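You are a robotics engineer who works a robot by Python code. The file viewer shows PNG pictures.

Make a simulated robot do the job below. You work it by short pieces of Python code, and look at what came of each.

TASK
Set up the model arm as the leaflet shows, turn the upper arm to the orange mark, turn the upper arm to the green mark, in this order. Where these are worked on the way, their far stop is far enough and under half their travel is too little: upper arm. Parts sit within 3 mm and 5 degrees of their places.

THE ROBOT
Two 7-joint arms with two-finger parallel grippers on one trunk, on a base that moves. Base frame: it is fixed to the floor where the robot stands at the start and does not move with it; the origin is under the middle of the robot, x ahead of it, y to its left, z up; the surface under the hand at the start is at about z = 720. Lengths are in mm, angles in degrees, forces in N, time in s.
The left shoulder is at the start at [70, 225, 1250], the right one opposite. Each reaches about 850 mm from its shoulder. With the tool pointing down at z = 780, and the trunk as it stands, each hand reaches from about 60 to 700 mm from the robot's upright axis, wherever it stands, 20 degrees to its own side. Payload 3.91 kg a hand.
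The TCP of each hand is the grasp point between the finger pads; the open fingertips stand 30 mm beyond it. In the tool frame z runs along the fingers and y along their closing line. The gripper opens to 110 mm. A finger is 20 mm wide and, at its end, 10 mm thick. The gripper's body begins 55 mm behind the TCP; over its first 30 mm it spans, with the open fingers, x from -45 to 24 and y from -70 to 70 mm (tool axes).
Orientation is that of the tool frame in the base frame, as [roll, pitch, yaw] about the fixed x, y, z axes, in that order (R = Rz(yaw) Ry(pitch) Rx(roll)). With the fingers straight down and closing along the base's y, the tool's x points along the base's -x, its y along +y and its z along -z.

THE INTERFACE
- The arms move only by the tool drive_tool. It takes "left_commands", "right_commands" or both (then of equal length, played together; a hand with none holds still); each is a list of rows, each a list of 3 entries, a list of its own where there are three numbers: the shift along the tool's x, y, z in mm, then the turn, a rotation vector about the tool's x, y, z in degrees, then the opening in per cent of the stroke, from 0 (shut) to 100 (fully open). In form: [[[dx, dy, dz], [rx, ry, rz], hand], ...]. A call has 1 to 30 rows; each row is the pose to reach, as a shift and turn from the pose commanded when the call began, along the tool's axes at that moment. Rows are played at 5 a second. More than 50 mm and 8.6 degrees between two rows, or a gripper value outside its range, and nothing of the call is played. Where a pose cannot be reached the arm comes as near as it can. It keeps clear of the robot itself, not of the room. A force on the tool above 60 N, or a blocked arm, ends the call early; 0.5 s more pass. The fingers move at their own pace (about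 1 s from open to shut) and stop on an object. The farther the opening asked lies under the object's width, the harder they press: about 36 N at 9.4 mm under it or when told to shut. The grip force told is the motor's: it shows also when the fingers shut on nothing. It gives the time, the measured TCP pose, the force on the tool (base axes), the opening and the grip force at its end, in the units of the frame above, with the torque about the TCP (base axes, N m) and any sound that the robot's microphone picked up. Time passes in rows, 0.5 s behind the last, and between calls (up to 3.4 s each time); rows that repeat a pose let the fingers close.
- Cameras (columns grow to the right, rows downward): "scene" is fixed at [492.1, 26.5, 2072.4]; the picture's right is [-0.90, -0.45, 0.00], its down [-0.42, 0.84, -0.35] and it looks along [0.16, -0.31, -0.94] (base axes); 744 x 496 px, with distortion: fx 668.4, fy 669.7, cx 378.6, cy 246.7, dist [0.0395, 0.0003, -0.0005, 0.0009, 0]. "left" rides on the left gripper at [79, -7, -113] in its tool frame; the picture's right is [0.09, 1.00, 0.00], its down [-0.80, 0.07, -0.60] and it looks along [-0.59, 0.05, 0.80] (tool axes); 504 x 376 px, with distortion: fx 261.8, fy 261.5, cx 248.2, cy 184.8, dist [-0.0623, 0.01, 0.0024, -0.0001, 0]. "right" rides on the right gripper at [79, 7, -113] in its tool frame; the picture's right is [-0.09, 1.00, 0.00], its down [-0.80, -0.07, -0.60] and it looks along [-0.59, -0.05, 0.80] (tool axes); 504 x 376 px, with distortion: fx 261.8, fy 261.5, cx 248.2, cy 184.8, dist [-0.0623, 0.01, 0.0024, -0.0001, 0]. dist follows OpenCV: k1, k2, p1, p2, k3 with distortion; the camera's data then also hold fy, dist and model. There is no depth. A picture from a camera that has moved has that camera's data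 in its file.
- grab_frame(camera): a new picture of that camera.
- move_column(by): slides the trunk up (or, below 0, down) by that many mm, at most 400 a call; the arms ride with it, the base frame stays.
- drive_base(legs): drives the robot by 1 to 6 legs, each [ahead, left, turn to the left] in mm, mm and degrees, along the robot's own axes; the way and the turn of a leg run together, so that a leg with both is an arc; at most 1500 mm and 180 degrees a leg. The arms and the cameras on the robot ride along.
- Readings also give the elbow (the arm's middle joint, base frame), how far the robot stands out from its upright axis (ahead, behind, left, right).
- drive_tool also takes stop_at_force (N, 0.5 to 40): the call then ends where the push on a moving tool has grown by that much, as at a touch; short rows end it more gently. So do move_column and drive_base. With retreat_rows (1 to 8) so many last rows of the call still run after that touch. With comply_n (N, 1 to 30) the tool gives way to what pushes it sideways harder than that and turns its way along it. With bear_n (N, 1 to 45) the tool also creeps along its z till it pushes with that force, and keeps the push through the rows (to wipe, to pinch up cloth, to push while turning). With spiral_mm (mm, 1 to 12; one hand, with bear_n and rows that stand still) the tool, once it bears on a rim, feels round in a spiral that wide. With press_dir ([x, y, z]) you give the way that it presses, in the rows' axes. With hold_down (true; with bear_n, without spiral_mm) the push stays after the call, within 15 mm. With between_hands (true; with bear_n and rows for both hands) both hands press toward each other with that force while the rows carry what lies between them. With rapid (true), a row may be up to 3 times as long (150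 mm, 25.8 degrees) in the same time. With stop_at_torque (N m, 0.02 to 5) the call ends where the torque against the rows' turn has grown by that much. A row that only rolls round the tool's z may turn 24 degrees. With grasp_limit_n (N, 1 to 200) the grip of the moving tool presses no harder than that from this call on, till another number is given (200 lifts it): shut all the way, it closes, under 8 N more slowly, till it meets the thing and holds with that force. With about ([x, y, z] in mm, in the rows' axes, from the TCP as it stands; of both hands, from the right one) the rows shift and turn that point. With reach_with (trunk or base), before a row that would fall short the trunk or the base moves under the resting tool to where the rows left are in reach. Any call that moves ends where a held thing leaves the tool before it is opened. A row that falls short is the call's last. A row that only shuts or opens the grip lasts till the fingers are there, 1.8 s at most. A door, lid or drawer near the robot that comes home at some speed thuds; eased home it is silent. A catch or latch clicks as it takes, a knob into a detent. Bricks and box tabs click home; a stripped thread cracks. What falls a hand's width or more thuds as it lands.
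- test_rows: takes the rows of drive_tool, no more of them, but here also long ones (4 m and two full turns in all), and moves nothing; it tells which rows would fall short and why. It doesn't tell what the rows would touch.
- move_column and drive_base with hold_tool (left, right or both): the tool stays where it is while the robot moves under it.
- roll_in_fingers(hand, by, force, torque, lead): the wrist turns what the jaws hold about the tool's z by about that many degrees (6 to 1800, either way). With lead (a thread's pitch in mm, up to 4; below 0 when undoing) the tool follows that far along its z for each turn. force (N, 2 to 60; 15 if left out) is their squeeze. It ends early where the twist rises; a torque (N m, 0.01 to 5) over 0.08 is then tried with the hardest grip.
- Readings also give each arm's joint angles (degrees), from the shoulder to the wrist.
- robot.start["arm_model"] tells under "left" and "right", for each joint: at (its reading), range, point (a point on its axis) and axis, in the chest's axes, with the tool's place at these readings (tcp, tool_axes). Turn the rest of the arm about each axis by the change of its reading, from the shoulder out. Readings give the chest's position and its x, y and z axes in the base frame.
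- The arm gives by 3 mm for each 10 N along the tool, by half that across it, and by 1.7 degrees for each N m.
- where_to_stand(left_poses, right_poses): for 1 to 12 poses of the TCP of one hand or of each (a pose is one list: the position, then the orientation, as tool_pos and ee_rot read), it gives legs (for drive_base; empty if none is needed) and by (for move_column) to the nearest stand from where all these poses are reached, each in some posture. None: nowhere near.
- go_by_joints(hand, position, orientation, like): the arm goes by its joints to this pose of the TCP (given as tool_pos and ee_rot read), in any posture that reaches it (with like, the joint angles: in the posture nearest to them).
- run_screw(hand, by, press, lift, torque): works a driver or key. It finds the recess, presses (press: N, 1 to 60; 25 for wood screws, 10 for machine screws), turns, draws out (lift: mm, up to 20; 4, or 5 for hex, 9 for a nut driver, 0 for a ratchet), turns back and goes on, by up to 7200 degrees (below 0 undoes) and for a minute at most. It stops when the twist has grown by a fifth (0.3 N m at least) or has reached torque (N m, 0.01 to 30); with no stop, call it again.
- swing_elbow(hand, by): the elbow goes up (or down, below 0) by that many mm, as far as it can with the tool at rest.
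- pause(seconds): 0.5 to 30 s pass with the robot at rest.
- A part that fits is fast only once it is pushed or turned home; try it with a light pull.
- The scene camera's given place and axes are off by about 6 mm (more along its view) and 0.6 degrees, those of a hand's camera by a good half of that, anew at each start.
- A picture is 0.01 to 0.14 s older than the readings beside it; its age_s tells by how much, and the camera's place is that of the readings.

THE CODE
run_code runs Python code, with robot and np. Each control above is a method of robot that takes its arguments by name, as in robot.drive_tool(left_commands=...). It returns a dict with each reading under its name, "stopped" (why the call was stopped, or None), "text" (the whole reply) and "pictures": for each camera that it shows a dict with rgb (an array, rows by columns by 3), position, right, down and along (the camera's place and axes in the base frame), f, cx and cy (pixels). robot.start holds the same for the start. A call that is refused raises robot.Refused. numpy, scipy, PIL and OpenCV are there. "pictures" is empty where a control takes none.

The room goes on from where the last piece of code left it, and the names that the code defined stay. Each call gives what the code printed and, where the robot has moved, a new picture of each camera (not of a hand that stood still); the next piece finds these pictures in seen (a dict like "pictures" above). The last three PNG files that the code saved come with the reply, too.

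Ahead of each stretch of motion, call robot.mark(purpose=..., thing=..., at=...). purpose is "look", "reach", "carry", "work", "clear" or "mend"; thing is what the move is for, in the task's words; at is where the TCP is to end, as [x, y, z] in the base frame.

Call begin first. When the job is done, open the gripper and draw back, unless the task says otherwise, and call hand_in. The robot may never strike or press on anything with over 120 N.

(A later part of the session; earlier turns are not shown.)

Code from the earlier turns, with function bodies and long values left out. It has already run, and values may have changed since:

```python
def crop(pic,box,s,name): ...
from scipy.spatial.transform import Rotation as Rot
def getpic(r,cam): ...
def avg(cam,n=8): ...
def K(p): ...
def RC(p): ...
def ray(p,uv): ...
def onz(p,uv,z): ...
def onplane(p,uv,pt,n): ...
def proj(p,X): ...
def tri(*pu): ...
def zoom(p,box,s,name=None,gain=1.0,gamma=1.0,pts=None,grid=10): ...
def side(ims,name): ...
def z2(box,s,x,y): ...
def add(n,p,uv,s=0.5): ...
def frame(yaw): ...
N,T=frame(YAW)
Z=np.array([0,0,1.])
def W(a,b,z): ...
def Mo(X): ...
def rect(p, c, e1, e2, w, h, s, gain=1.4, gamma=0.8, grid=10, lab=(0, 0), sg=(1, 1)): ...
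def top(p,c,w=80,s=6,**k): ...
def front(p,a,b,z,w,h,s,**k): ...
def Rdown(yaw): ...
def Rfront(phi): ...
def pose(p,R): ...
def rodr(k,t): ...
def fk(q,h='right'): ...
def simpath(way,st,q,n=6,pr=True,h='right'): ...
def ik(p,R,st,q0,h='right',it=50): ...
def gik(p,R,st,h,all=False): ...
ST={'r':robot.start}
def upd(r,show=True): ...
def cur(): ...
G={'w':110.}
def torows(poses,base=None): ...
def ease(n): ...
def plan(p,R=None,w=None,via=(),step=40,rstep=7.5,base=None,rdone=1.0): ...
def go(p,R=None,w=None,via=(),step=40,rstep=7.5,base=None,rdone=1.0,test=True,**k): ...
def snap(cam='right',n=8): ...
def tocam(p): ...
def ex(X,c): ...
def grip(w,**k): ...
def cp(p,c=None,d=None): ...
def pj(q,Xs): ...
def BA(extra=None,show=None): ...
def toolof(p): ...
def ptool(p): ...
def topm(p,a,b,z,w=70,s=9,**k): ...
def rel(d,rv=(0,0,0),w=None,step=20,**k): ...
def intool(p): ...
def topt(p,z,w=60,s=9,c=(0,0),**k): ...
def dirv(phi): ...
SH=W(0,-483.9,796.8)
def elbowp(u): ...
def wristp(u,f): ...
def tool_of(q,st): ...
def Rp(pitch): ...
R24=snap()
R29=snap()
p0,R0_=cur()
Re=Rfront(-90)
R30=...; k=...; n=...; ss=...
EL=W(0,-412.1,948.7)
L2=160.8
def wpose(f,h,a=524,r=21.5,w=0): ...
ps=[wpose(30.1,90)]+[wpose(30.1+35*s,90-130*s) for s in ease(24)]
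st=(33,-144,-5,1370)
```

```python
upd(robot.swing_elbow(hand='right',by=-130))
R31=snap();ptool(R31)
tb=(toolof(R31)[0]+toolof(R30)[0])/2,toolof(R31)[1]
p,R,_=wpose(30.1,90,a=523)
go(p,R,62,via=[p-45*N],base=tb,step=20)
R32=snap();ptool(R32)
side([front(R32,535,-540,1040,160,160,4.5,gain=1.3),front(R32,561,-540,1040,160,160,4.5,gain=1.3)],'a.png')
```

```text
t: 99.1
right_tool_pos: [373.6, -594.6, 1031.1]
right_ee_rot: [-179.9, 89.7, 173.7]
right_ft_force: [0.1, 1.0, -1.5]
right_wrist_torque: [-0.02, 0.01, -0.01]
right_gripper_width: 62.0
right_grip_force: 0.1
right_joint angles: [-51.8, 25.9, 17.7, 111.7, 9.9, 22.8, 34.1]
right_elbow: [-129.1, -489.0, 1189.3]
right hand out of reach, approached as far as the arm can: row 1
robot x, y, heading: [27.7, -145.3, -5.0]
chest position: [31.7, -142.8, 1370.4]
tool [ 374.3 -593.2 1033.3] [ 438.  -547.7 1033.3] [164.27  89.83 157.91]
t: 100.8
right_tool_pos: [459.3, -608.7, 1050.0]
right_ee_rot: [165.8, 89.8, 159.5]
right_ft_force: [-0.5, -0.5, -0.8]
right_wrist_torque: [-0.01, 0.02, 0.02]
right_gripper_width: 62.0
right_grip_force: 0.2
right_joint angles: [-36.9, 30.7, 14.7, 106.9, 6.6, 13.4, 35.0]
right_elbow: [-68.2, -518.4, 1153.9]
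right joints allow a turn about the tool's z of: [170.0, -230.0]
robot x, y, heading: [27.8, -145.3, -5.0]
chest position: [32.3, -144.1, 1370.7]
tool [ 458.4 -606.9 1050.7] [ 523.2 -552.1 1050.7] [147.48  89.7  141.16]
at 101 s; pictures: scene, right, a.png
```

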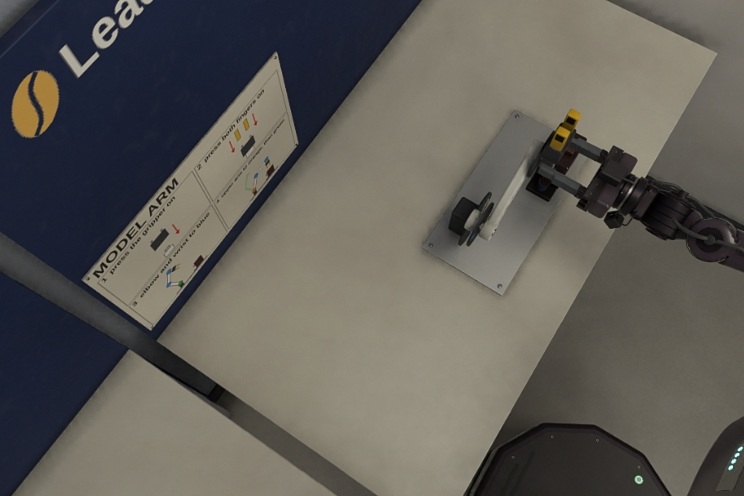

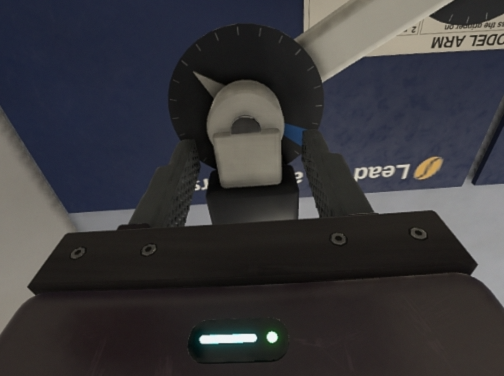

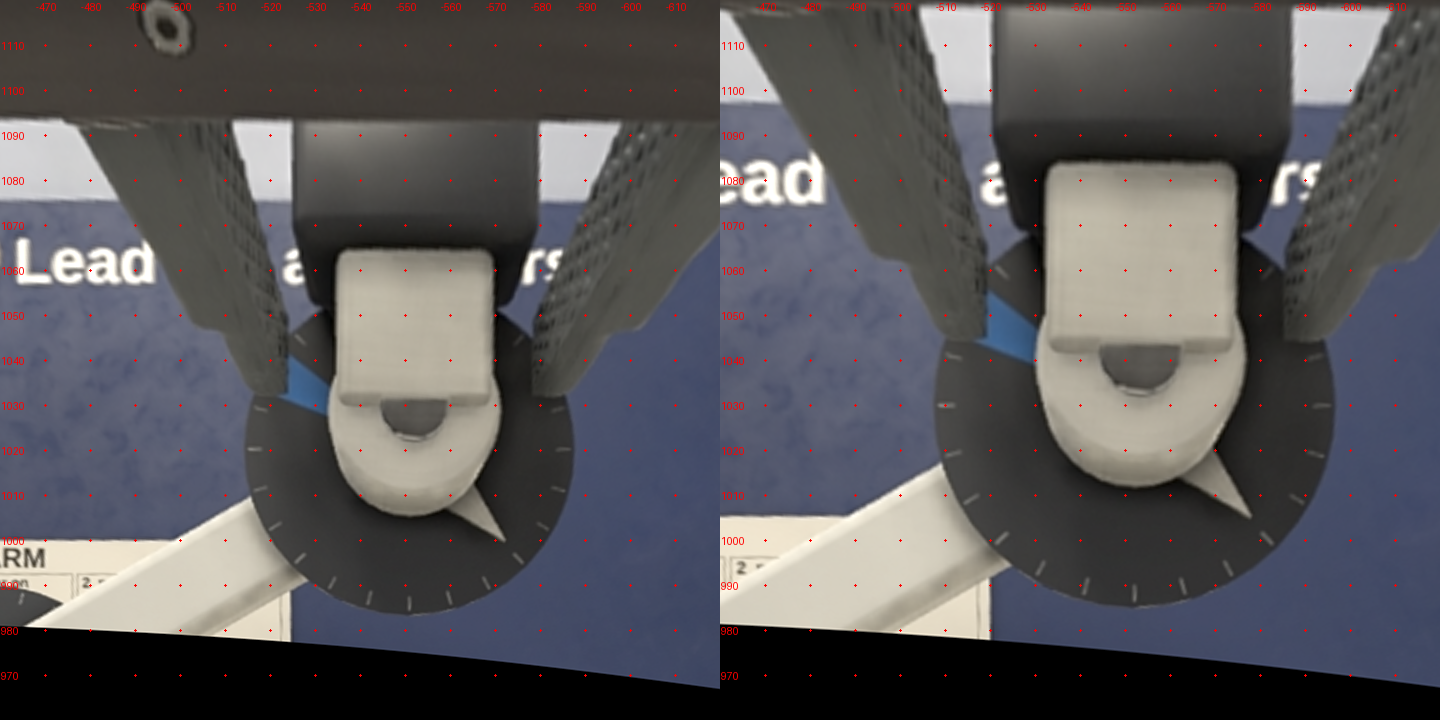

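```python
grip(0)
R33=snap();ptool(R33)
assert 30<ST['r']['right_gripper_width']<41
pb=wpose(30.1,90,a=523,r=20.7)[0]
ps=[wpose(30.1+35*s,90-130*s,a=523,r=20.7) for s in ease(22)]
rows=torows(ps,(pb,cur()[1]));t=robot.test_rows(right_commands=rows)['text'];print(t);assert 'would fall' not in t
robot.mark(purpose='work',thing='elbow and wrist to blue',at=ps[-1][0].round(1).tolist())
upd(robot.drive_tool(right_commands=rows,stop_at_force=30))
R34=snap();ptool(R34);print(Mo(ps[-1][0]))
side([front(R34,561,-480,1094,130,130,5,gain=1.3),front(R34,590,-412,949,130,130,5,gain=1.3)],'a.png')
```

```text
t: 102.0
right_tool_pos: [458.6, -608.3, 1048.1]
right_ee_rot: [19.7, 89.7, 13.1]
right_ft_force: [0.9, -0.9, -0.1]
right_mean force: [0.32, -0.34, 0.03]
right_wrist_torque: [-0.02, 0.01, -0.01]
right_gripper_width: 35.2
right_grip_force: 35.6
right_joint angles: [-36.6, 30.2, 14.4, 106.8, 7.0, 13.6, 34.5]
right_elbow: [-69.5, -513.8, 1157.6]
right joints allow a turn about the tool's z of: [170.0, -230.0]
robot x, y, heading: [27.8, -145.3, -5.0]
chest position: [32.4, -144.3, 1370.7]
tool [ 458.3 -605.8 1048.9] [ 523.  -550.9 1048.9] [45.19 89.79 38.47]
every row is in reach
t: 106.8
right_tool_pos: [464.4, -556.1, 1077.6]
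right_ee_rot: [90.6, -39.4, 83.5]
right_ft_force: [-0.7, -6.6, -7.3]
right_wrist_torque: [-0.25, 0.05, 0.18]
right_gripper_width: 35.2
right_grip_force: 35.8
right_joint angles: [-28.8, 2.6, 27.7, 116.1, -21.8, 4.4, 143.7]
right_elbow: [-47.8, -385.6, 1099.9]
right joints allow a turn about the tool's z of: [30.0, -350.0]
robot x, y, heading: [27.7, -145.3, -5.0]
chest position: [33.9, -144.9, 1370.8]
tool [ 464.  -554.3 1077.4] [ 522.9 -499.2 1077.4] [ 90.47 -39.5   83.46]
[ 523.         -495.65967876 1081.24697398]
at 107 s; pictures: scene, right, a.png
```

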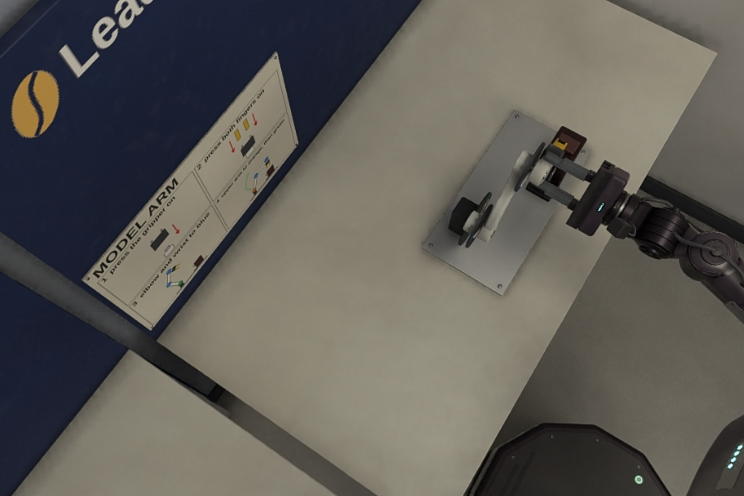

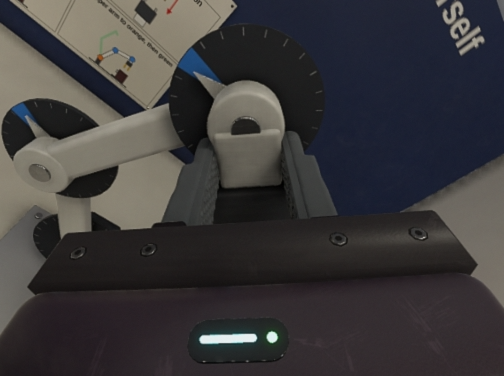

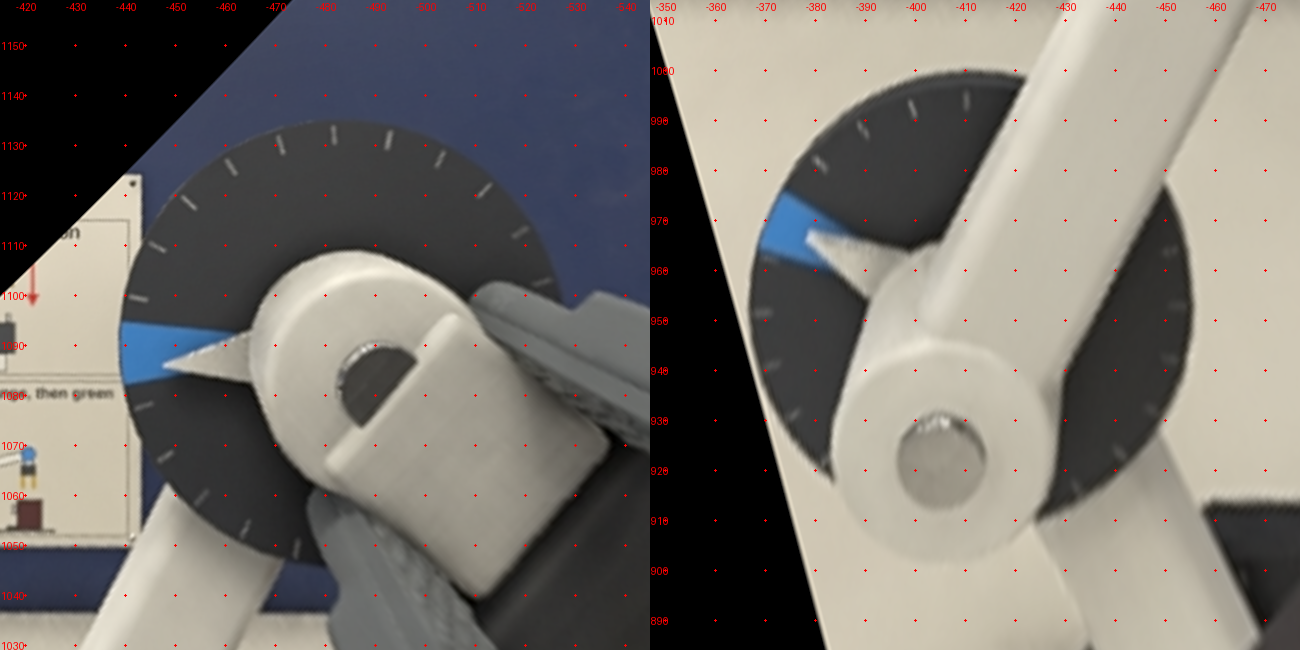

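```python
p0,R0_=cur()
d=8.0*dirv(154.5)-.6*dirv(64.5)
rel(R0_.inv().apply(d),step=3)
R35=snap();ptool(R35)
side([front(R35,561,-480,1094,130,130,5,gain=1.3),front(R35,593,-412,949,130,130,5,gain=1.3)],'a.png')
def upose(u,r=105,a=586,tilt=20,back=0,w=0):
    R=Rfront(u)*Rot.from_rotvec([0,-np.radians(tilt),0])
    return (SH+r*dirv(u)+a*N-back*R.apply([0,0,1]),R,w)
print(Mo(upose(115)[1].apply([0,0,1])))
p0,R0_=cur()
ps=[(p0-45*N,R0_,55),upose(116,back=80,w=50),upose(116,w=50)]+[upose(u) for u in np.linspace(110,62,8)]+[upose(u) for u in np.linspace(70,117,6)]
print(robot.test_rows(right_commands=torows(ps))['text'])
simpath([('u%d'%i,)+ps[i][:2] for i in (0,1,2,6,10)],st,ST['r']['right_joint angles'])
```

```text
t: 107.8
right_tool_pos: [465.6, -549.0, 1079.0]
right_ee_rot: [90.6, -39.4, 83.5]
right_ft_force: [0.1, -5.8, -7.2]
right_wrist_torque: [-0.31, -0.13, 0.08]
right_gripper_width: 35.2
right_grip_force: 36.0
right_joint angles: [-29.0, 1.9, 27.1, 117.1, -21.5, 3.7, 143.1]
right_elbow: [-51.1, -378.2, 1100.2]
right joints allow a turn about the tool's z of: [30.0, -350.0]
robot x, y, heading: [27.7, -145.3, -5.0]
chest position: [33.8, -144.8, 1370.8]
tool [ 465.5 -547.9 1078.8] [ 523.7 -492.6 1078.8] [ 90.39 -39.42  83.58]
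[ 0.93969262 -0.14454396 -0.30997552]
right hand would fall short: row 9, 10, 11, 12, 13, 14, 15, 16, 17 (row 9: the arm would meet the robot's body; short by 4.0 mm and 2.0 degrees; another posture of the arm reaches the last pose; with reach_with the robot looks for a place from which the rows are in reach)
   u0 [-38   3  27 121 -19   8 146] err 0 0 elbow [ -93. -381. 1125.]
   u1 [-28  -3   8 102   1  -1 154] err 0 0 elbow [ -42. -348. 1097.]
   u2 [-13  -3  12  86  -1  -1 152] err 0 0 elbow [  35. -356. 1074.]
   u6 [  0 -14  46  83 -38 -14 161] err 0 0 elbow [  99. -315. 1076.]
   u10 [ 35 -10 106  62 -68 -52 154] err 0 0 elbow [ 249. -354. 1123.]
at 108 s; pictures: scene, right, a.png
```

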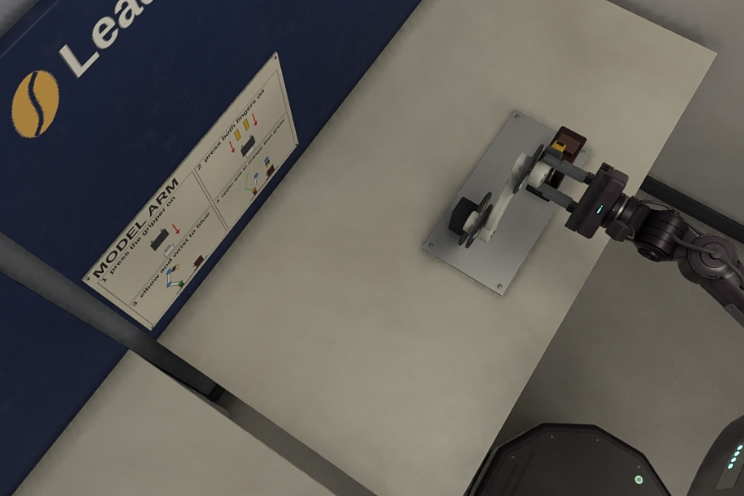

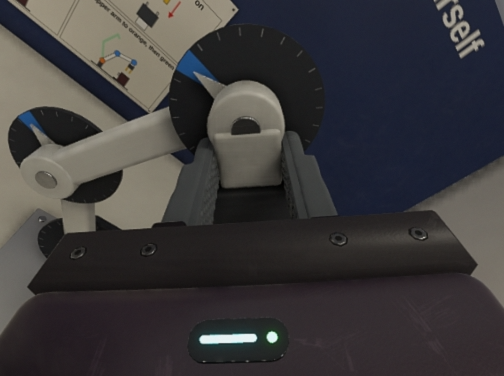

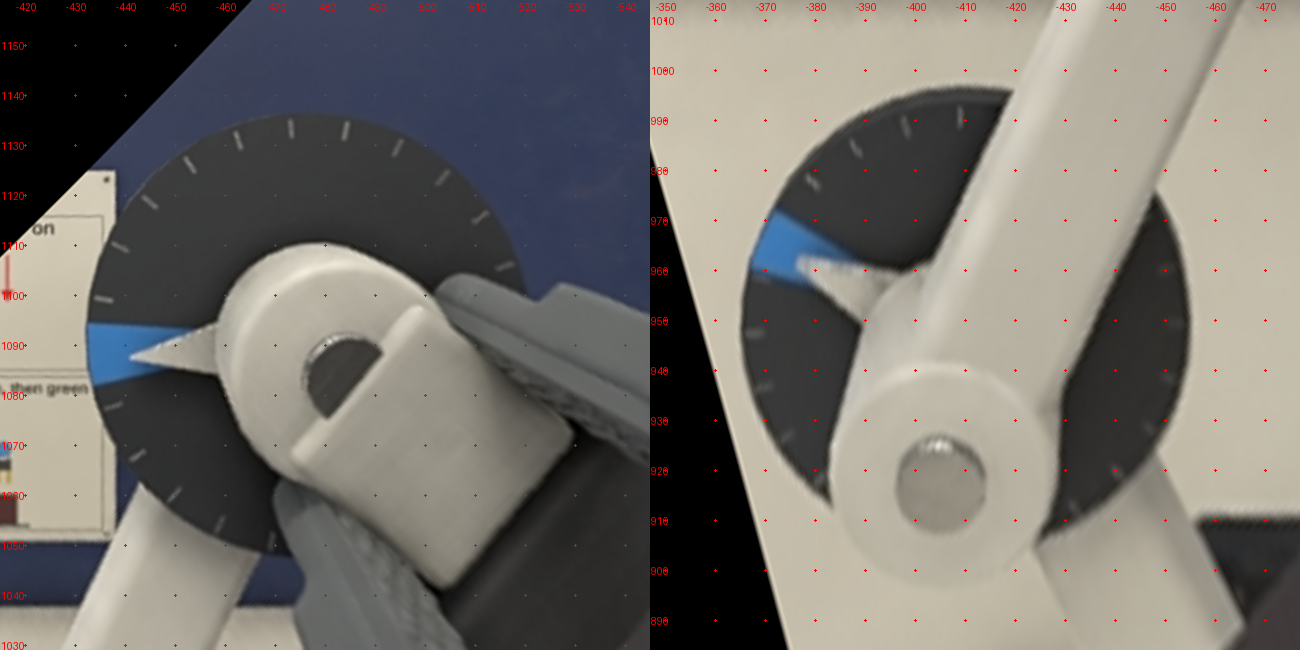

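```python
def upose(u,r=90,a=586,tilt=20,back=0,w=0):
    R=Rfront(u-180)*Rot.from_rotvec([0,np.radians(tilt),0])
    return (SH+r*dirv(u)+a*N-back*R.apply([0,0,1]),R,w)
print(Mo(upose(115)[1].apply([0,0,1])))
robot.mark(purpose='clear',thing='wrist of the model arm',at=(cur()[0]-45*N).round(1).tolist())
grip(56)
R36=snap();ptool(R36)
side([front(R36,561,-480,1094,130,130,5,gain=1.3),front(R36,593,-412,949,130,130,5,gain=1.3)],'a.png')
p0,R0_=cur();pe,Re,_=upose(116,back=75)
ps=[(p0-d*N,R0_,56) for d in (8,22,38)]
ps+=plan(pe,Re,50,via=[p0-75*N,pe-45*Re.apply([0,0,1])],base=(ps[-1][0],R0_),rstep=8.3)
print(len(ps),[Mo(x[0]+x[1].apply([0,0,30])).round().tolist() for x in ps])
t=robot.test_rows(right_commands=torows(ps))['text'];print(t)
t2=robot.test_rows(right_commands=torows(ps[2::3]+[upose(u) for u in np.linspace(116,60,6)]))['text'];print(t2)
if 'would fall' not in t+t2:
    robot.mark(purpose='reach',thing='upper arm',at=upose(116)[0].round(1).tolist())
    upd(robot.drive_tool(right_commands=torows(ps)));G['w']=50
    R37=snap();ptool(R37)
    side([front(R37,596,-465,860,200,240,3.6,gain=1.3),front(R37,623,-465,860,200,240,3.6,gain=1.3)],'b.png')
```

```text
[ 0.93969262 -0.14454396 -0.30997552]
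t: 110.4
right_tool_pos: [465.2, -550.1, 1079.1]
right_ee_rot: [90.1, -39.7, 83.8]
right_ft_force: [0.7, -0.3, -0.4]
right_mean force: [0.41, -0.5, -0.58]
right_wrist_torque: [-0.02, -0.01, 0.01]
right_gripper_width: 55.2
right_grip_force: 0.1
right_joint angles: [-28.7, 2.0, 27.2, 116.4, -21.6, 4.3, 143.4]
right_elbow: [-48.7, -381.2, 1100.2]
right joints allow a turn about the tool's z of: [30.0, -350.0]
robot x, y, heading: [27.7, -145.3, -5.0]
chest position: [33.3, -141.5, 1369.7]
tool [ 466.  -548.8 1080.4] [ 524.3 -493.5 1080.4] [ 89.97 -39.78  83.77]
24 [[546.0, -495.0, 1079.0], [532.0, -495.0, 1079.0], [516.0, -495.0, 1079.0], [512.0, -494.0, 1078.0], [506.0, -492.0, 1074.0], [501.0, -488.0, 1064.0], [499.0, -483.0, 1053.0], [498.0, -479.0, 1042.0], [497.0, -475.0, 1031.0], [497.0, -471.0, 1020.0], [498.0, -467.0, 1009.0], [499.0, -463.0, 998.0], [500.0, -459.0, 987.0], [502.0, -456.0, 977.0], [504.0, -452.0, 966.0], [507.0, -449.0, 955.0], [510.0, -446.0, 945.0], [513.0, -444.0, 934.0], [517.0, -441.0, 924.0], [522.0, -439.0, 914.0], [527.0, -437.0, 905.0], [534.0, -437.0, 897.0], [540.0, -437.0, 893.0], [544.0, -438.0, 892.0]]
every row is in reach
every row is in reach
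t: 115.7
right_tool_pos: [465.0, -482.4, 904.9]
right_ee_rot: [-125.1, 57.5, -136.7]
right_ft_force: [1.0, 0.6, -0.5]
right_wrist_torque: [0.02, 0.02, 0.02]
right_gripper_width: 50.6
right_grip_force: 0.1
right_joint angles: [-26.7, 16.5, -9.8, 98.5, 22.2, -2.9, -9.6]
right_elbow: [-38.5, -441.0, 1106.4]
right joints allow a turn about the tool's z of: [110.0, -190.0]
robot x, y, heading: [27.8, -145.3, -5.0]
chest position: [33.5, -141.4, 1369.8]
tool [ 465.1 -480.4  905.7] [ 515.8 -425.5  905.7] [-125.46   57.42 -137.07]
at 116 s; pictures: scene, right, a.png, b.png
```

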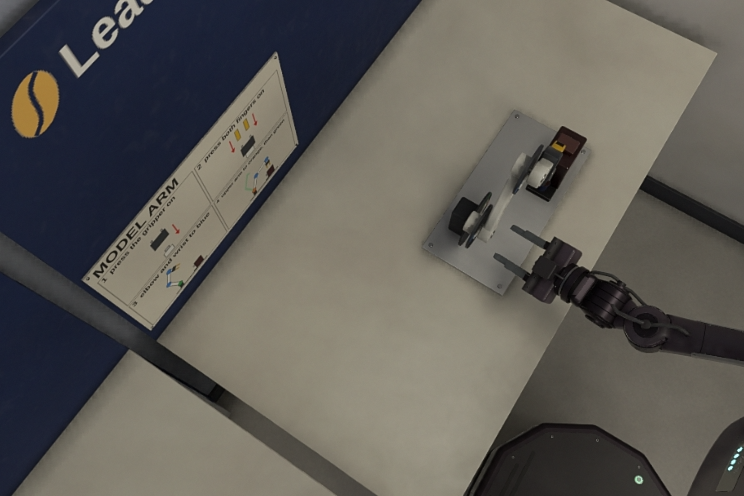

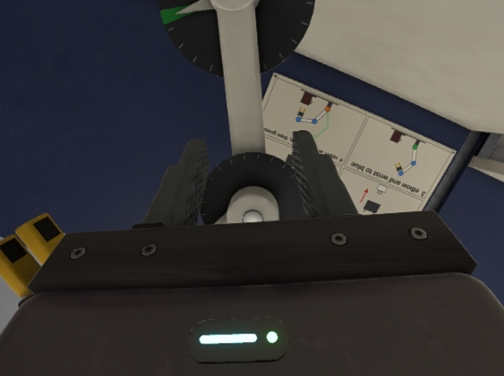

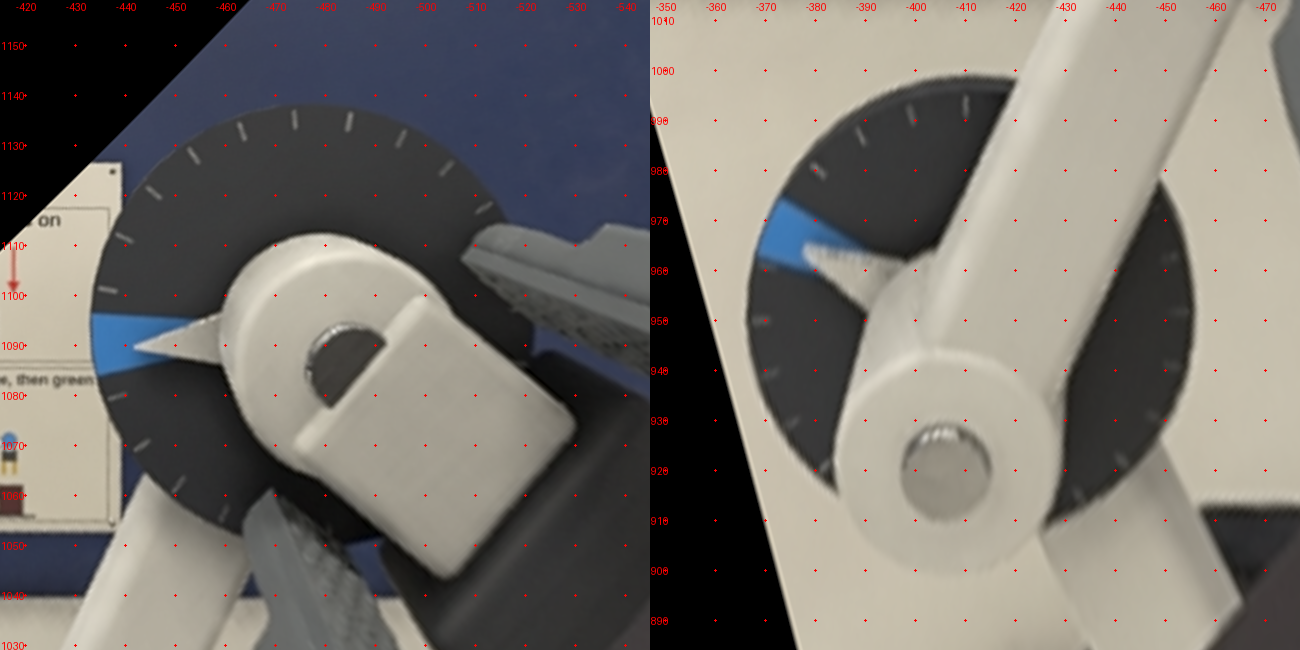

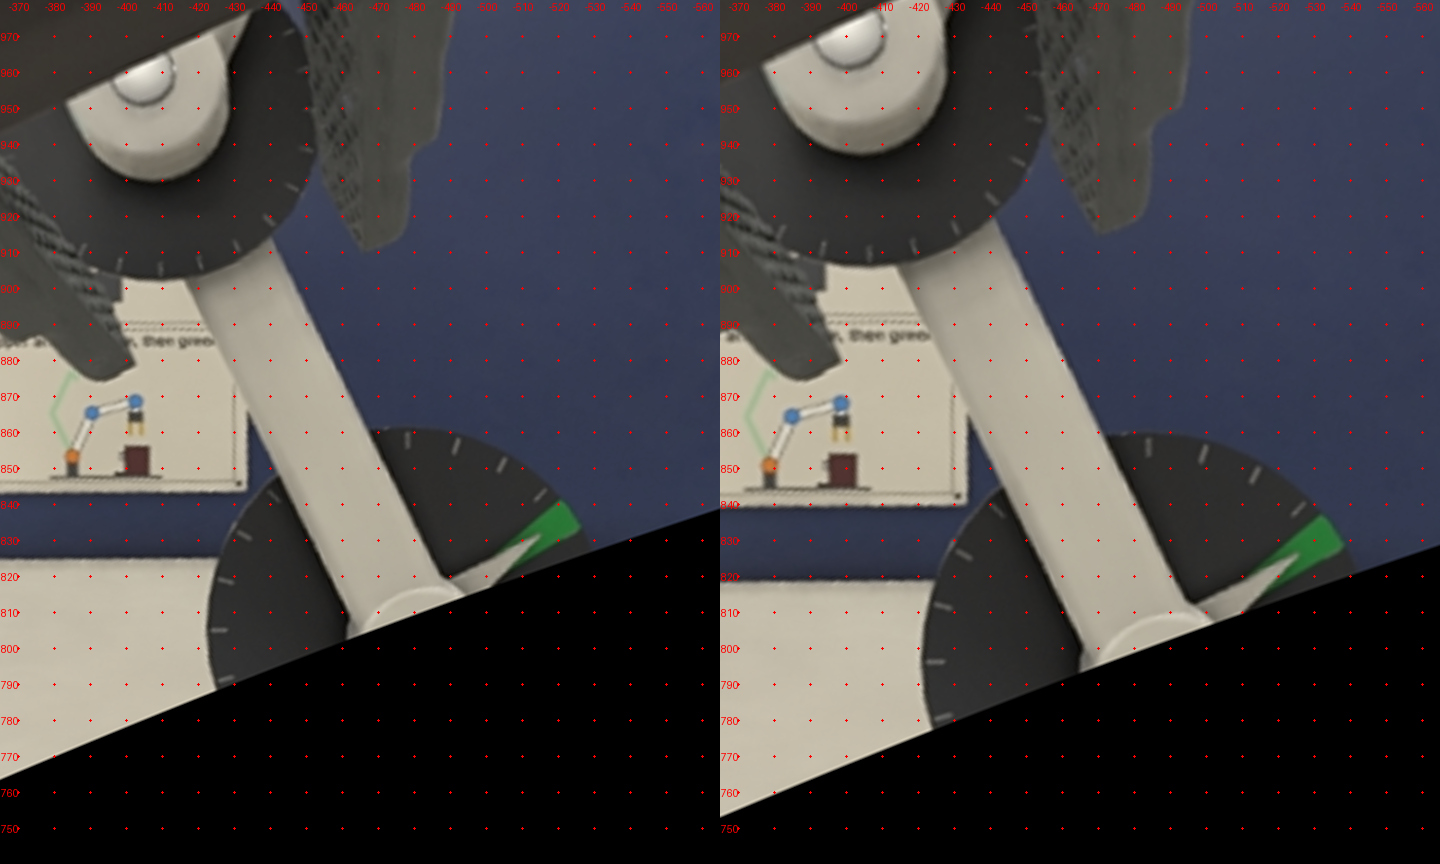

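```python
SH=W(0,-483.8,796.3)
p,R,_=upose(116.4,a=585)
go(p,R,50,base=toolof(R37),step=20)
R38=snap();ptool(R38);print(Mo(p))
assert np.linalg.norm(ST['r']['right_ft_force'])<4
grip(0)
R39=snap();ptool(R39)
assert 20<ST['r']['right_gripper_width']<32
ps=[upose(116.4-52.4*s,a=585) for s in ease(16)]
rows=torows(ps,(p,cur()[1]));t=robot.test_rows(right_commands=rows)['text'];print(t);assert 'would fall' not in t
robot.mark(purpose='work',thing='turn the upper arm to the orange mark',at=ps[-1][0].round(1).tolist())
upd(robot.drive_tool(right_commands=rows,stop_at_force=38))
R40=snap();ptool(R40);print(Mo(ps[-1][0]))
side([front(R39,623,-490,820,160,160,4.5,gain=1.4),front(R40,623,-490,820,160,160,4.5,gain=1.4)],'a.png')
```

```text
t: 117.3
right_tool_pos: [531.7, -508.0, 876.0]
right_ee_rot: [-124.5, 57.7, -135.2]
right_ft_force: [1.1, -0.3, 0.3]
right_wrist_torque: [-0.01, 0.0, -0.02]
right_gripper_width: 50.6
right_grip_force: 0.1
right_joint angles: [-12.6, 16.1, -9.5, 82.3, 17.3, -0.2, -7.0]
right_elbow: [32.1, -448.9, 1081.4]
right joints allow a turn about the tool's z of: [110.0, -240.0]
robot x, y, heading: [27.8, -145.3, -5.0]
chest position: [33.3, -141.9, 1370.5]
tool [ 530.8 -506.1  876.2] [ 583.9 -443.8  876.2] [-124.51   57.65 -135.31]
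[ 585.         -443.78283387  876.91405842]
t: 118.6
right_tool_pos: [532.0, -508.0, 877.2]
right_ee_rot: [-124.4, 57.6, -135.5]
right_ft_force: [0.4, -1.2, 1.8]
right_mean force: [0.21, -0.2, 0.23]
right_wrist_torque: [-0.05, -0.03, 0.02]
right_gripper_width: 27.8
right_grip_force: 35.9
right_joint angles: [-12.7, 16.1, -9.5, 82.5, 17.4, -0.5, -7.2]
right_elbow: [28.1, -448.9, 1080.9]
right joints allow a turn about the tool's z of: [110.0, -240.0]
robot x, y, heading: [27.8, -145.3, -5.0]
chest position: [33.2, -141.8, 1370.5]
tool [ 531.5 -507.1  877.7] [ 584.7 -444.7  877.7] [-124.62   57.5  -135.6 ]
every row is in reach
t: 122.6
right_tool_pos: [523.6, -584.4, 878.8]
right_ee_rot: [126.3, 58.6, 124.7]
right_ft_force: [0.3, 3.2, 3.1]
right_wrist_torque: [-0.69, -0.01, -0.13]
right_gripper_width: 27.9
right_grip_force: 36.3
right_joint angles: [-10.7, 22.8, 10.2, 73.3, -20.1, 11.8, 41.8]
right_elbow: [37.1, -491.3, 1095.1]
right joints allow a turn about the tool's z of: [340.0, -270.0]
robot x, y, heading: [27.7, -145.3, -5.0]
chest position: [33.2, -141.3, 1369.8]
tool [ 523.2 -583.6  879.3] [ 585.  -521.6  879.3] [126.26  58.61 124.79]
[ 585.         -523.25340321  877.19146417]
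at 123 s; pictures: scene, right, a.png
```

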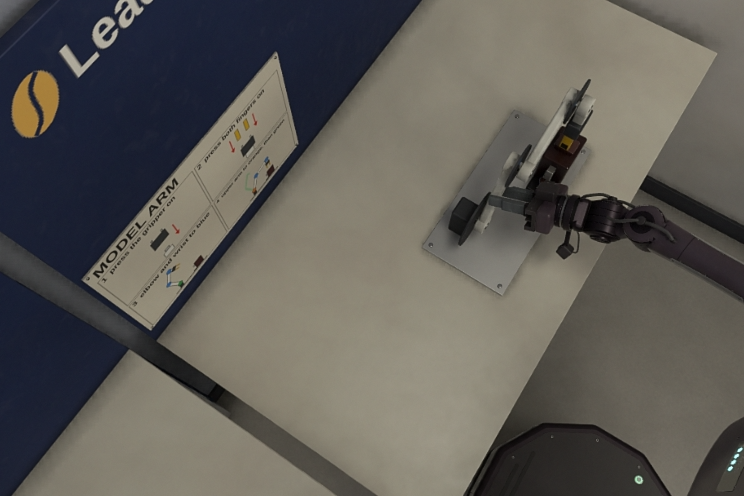

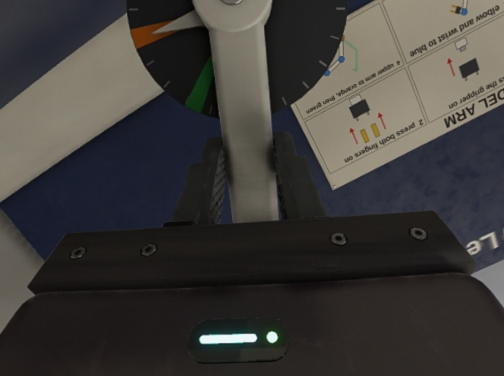

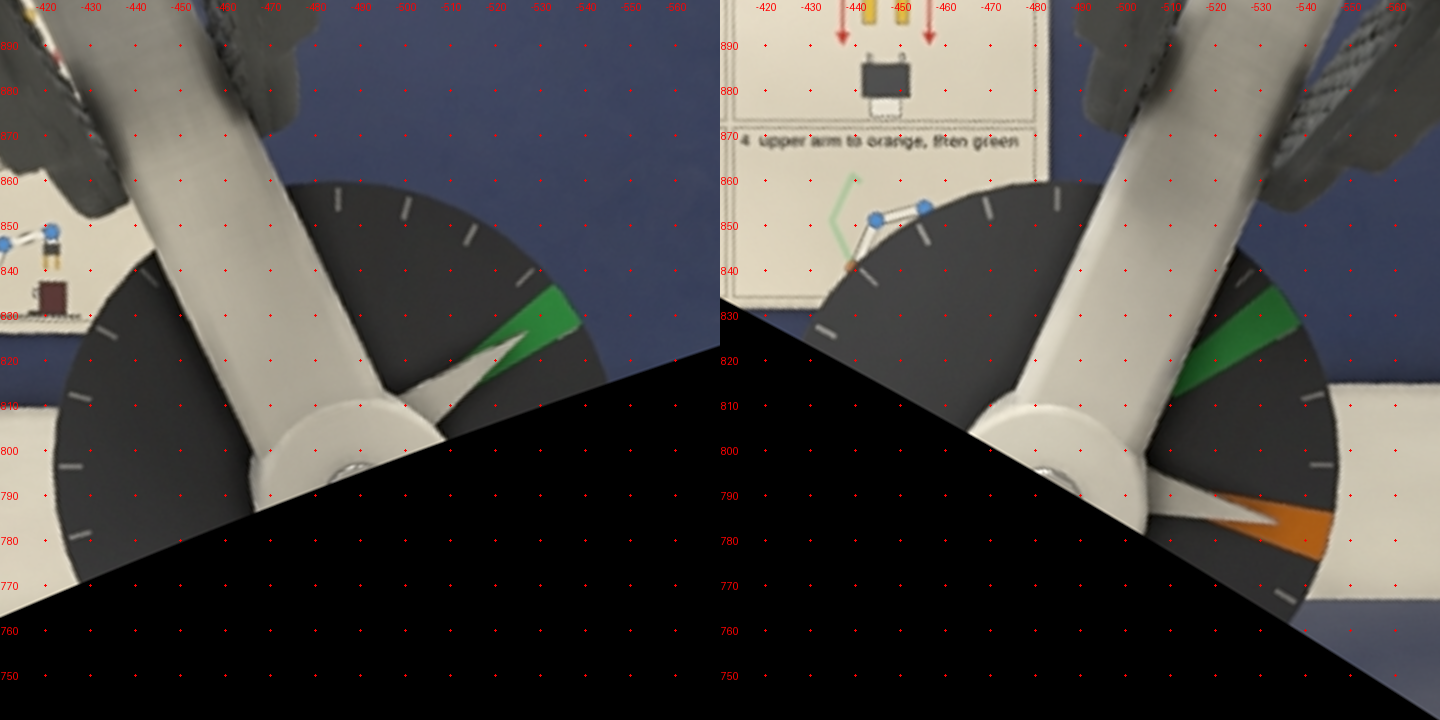

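```python
pb=upose(64,a=585)[0]
ps=[upose(64+52.2*s,a=585) for s in ease(16)]
rows=torows(ps,(pb,upose(64)[1]));t=robot.test_rows(right_commands=rows)['text'];print(t);assert 'would fall' not in t
robot.mark(purpose='work',thing='turn the upper arm to the green mark',at=ps[-1][0].round(1).tolist())
upd(robot.drive_tool(right_commands=rows,stop_at_force=38))
R41=snap();ptool(R41);print(Mo(ps[-1][0]))
side([front(R41,623,-490,820,160,160,4.5,gain=1.4)],'a.png')
```

```text
every row is in reach
t: 126.7
right_tool_pos: [531.2, -514.4, 878.0]
right_ee_rot: [-126.3, 58.4, -137.2]
right_ft_force: [-1.3, -8.8, 7.2]
right_wrist_torque: [0.65, -0.11, 0.13]
right_gripper_width: 28.6
right_grip_force: 36.0
right_joint angles: [-12.8, 16.1, -8.4, 82.9, 16.3, -1.0, -6.2]
right_elbow: [29.5, -449.2, 1082.8]
right joints allow a turn about the tool's z of: [110.0, -240.0]
robot x, y, heading: [27.7, -145.3, -5.0]
chest position: [32.8, -144.1, 1370.7]
tool [ 530.  -513.2  879.9] [ 583.9 -451.   879.9] [-126.28   58.46 -137.41]
[ 585.         -444.06447325  877.05325327]
at 127 s; pictures: scene, right, a.png
```

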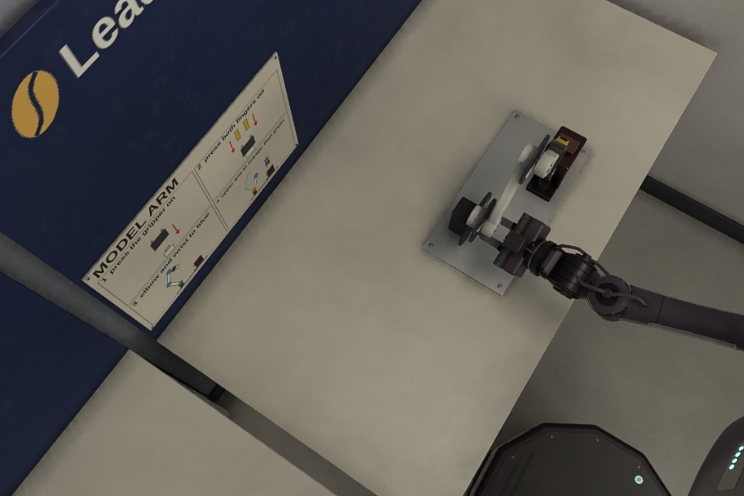

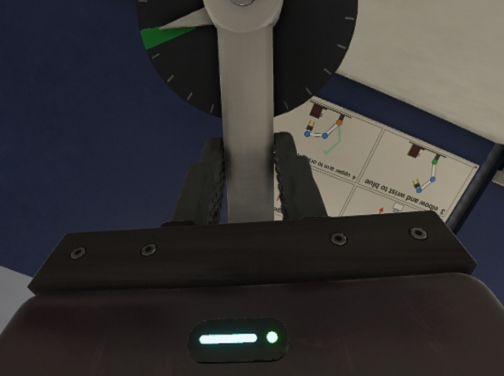

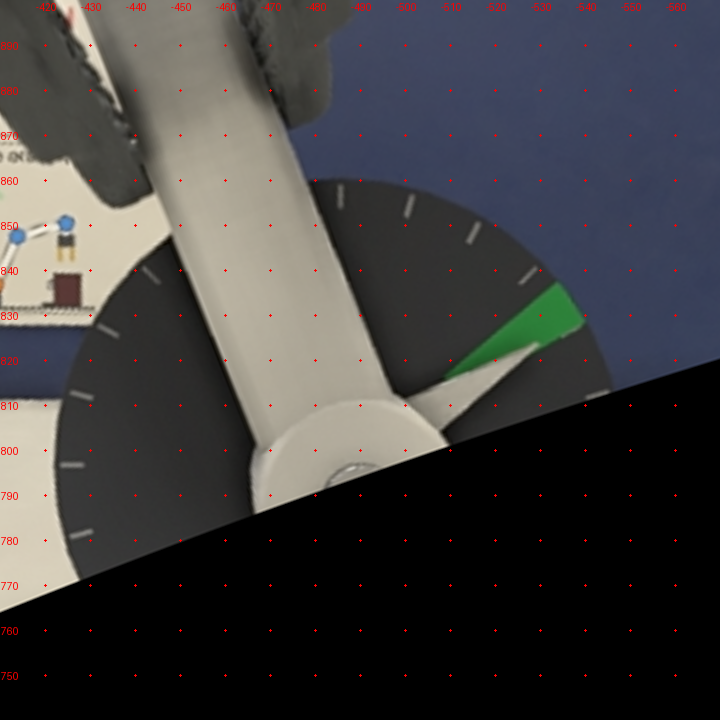

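```python
ps=[upose(114+3.8*s,a=585) for s in (.3,.7,1)]
upd(robot.drive_tool(right_commands=torows(ps,upose(114,a=585)[:2])))
R42=snap();ptool(R42)
side([front(R42,623,-490,820,160,160,4.5,gain=1.4)],'a.png')
```

```text
t: 127.6
right_tool_pos: [531.7, -508.9, 876.3]
right_ee_rot: [-121.9, 55.7, -133.4]
right_ft_force: [-3.3, -7.8, 7.3]
right_wrist_torque: [0.64, -0.01, 0.19]
right_gripper_width: 28.6
right_grip_force: 36.4
right_joint angles: [-12.2, 15.6, -10.0, 81.9, 18.9, -0.3, -9.8]
right_elbow: [32.2, -447.8, 1083.5]
right joints allow a turn about the tool's z of: [110.0, -240.0]
robot x, y, heading: [27.7, -145.3, -5.0]
chest position: [32.3, -143.5, 1370.4]
tool [ 531.1 -507.8  876.5] [ 584.4 -445.5  876.5] [-121.9    55.57 -133.62]
at 128 s; pictures: scene, right, a.png
```

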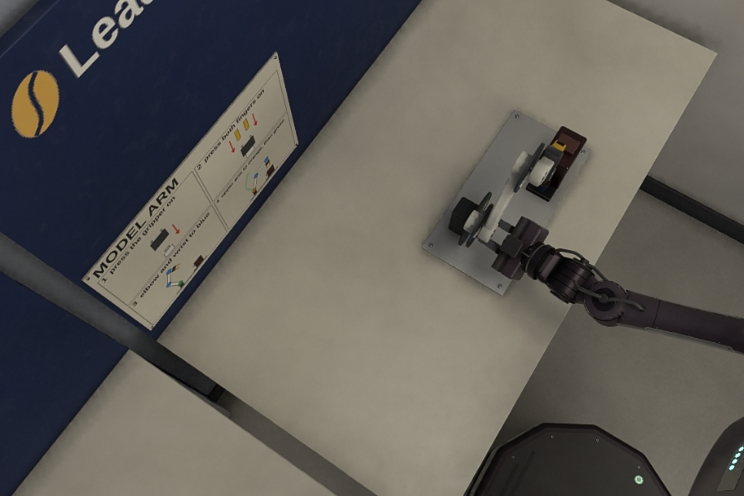

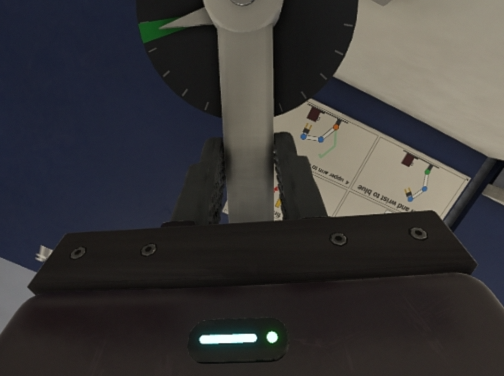

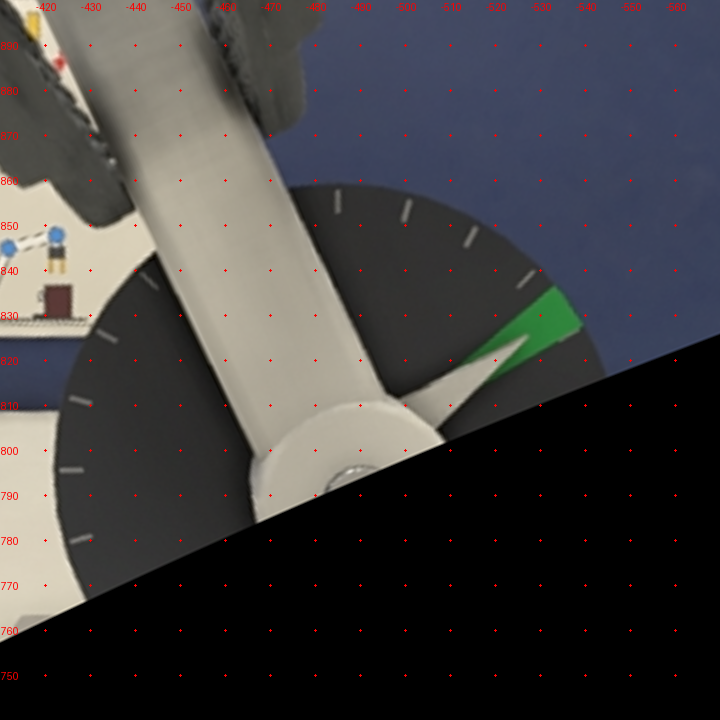

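```python
pe,Re,_=upose(115.3,a=585,back=270)
robot.mark(purpose='clear',thing='upper arm',at=pe.round(1).tolist())
upd(robot.drive_tool(right_commands=torows([upose(112,a=585,w=52)],upose(114,a=585)[:2])));G['w']=52
R43=snap()
p0,R0_=cur()
pe=pe-25*T+10*Z
go(pe,Re,52,via=[p0-140*R0_.apply([0,0,1])],step=35)
R44=snap(n=16);ptool(R44)
side([front(R44,545,-500,960,280,400,2.6,gain=1.4,grid=20),front(R43,623,-490,820,160,160,4.5,gain=1.4)],'a.png')
side([front(R44,561,-480,1094,110,110,4.5,gain=1.4),front(R44,592,-412,949,110,110,4.5,gain=1.4),front(R44,623,-500,810,110,110,4.5,gain=1.4)],'b.png')
```

```text
t: 128.6
right_tool_pos: [532.0, -506.9, 876.0]
right_ee_rot: [-122.9, 55.9, -134.1]
right_ft_force: [-0.1, -0.9, 0.5]
right_wrist_torque: [-0.02, -0.01, 0.0]
right_gripper_width: 51.7
right_grip_force: 0.1
right_joint angles: [-12.4, 15.5, -9.9, 82.1, 18.3, -0.6, -9.4]
right_elbow: [32.6, -444.4, 1082.0]
right joints allow a turn about the tool's z of: [110.0, -240.0]
robot x, y, heading: [27.8, -145.2, -5.0]
chest position: [33.7, -143.4, 1369.9]
t: 131.0
right_tool_pos: [281.4, -465.9, 970.0]
right_ee_rot: [-125.9, 58.3, -137.0]
right_ft_force: [-0.7, 0.0, -0.3]
right_wrist_torque: [-0.06, 0.02, 0.01]
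right_gripper_width: 51.7
right_grip_force: 0.0
right_joint angles: [-65.8, 20.9, -6.9, 124.0, 30.2, 9.9, -7.6]
right_elbow: [-176.6, -455.7, 1235.1]
right joints allow a turn about the tool's z of: [190.0, -180.0]
robot x, y, heading: [27.8, -145.3, -5.0]
chest position: [32.1, -142.7, 1369.7]
tool [ 280.8 -463.8  970.8] [ 330.7 -429.6  970.8] [-126.23   58.47 -137.35]
at 131 s; pictures: scene, right, a.png, b.png
```

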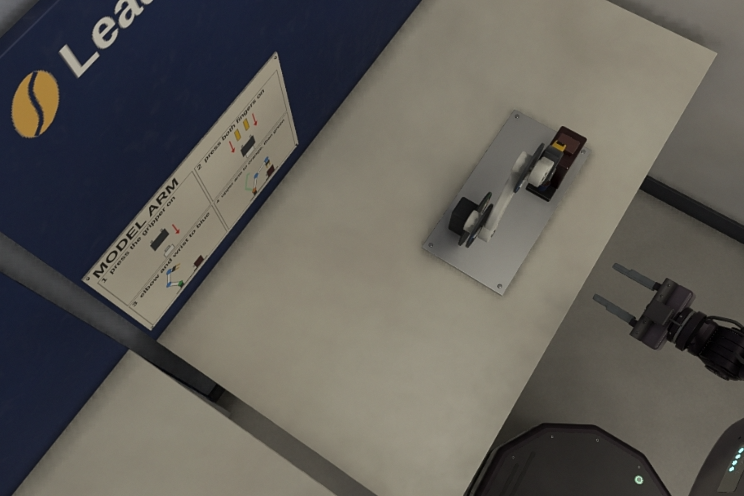

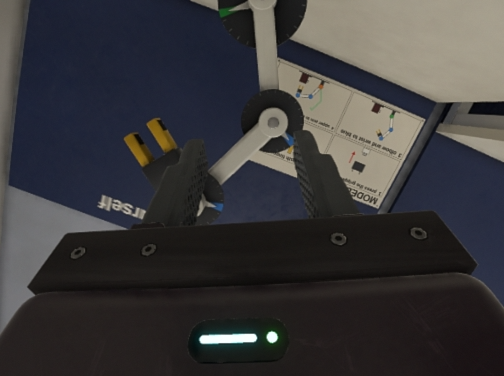

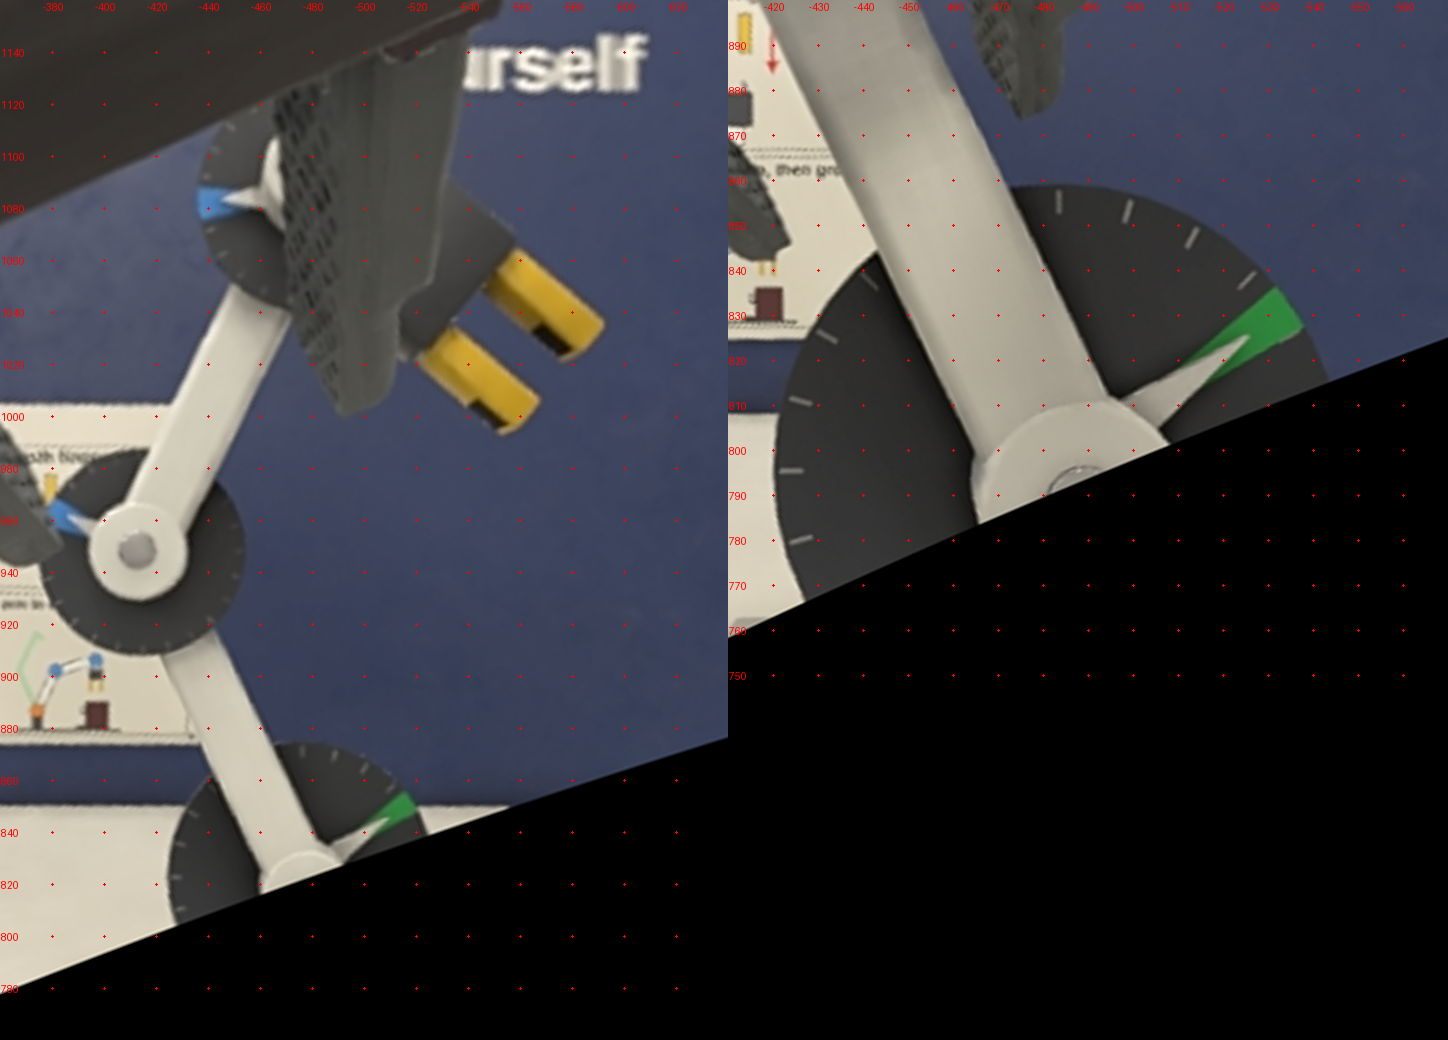

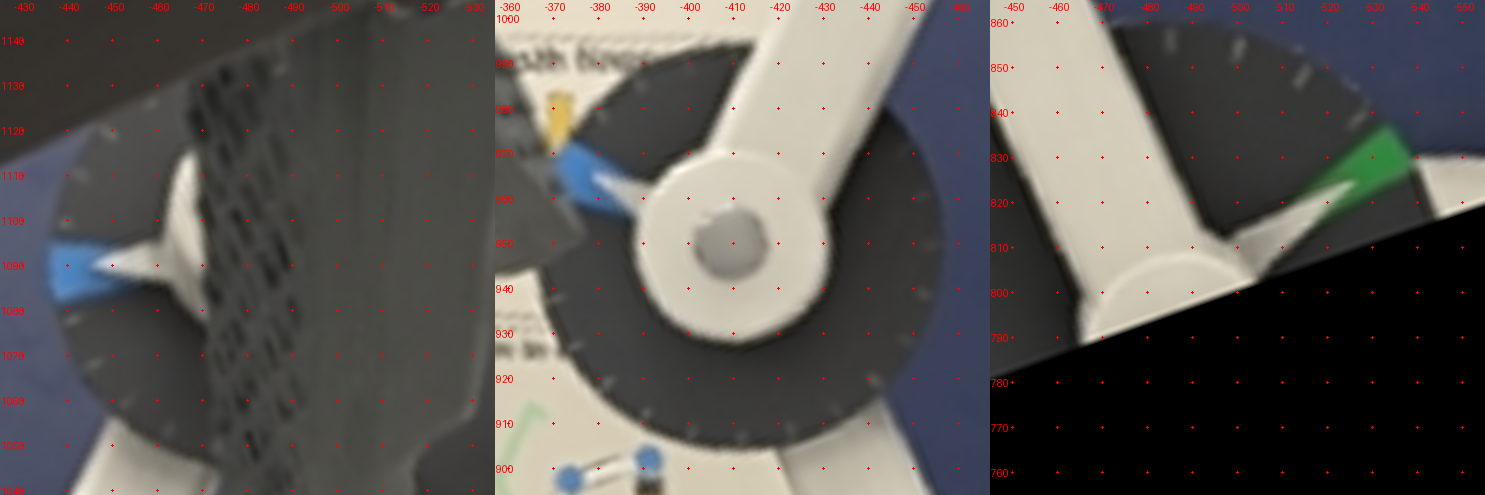

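Request:
hand_in()

```text
Handed in.
```

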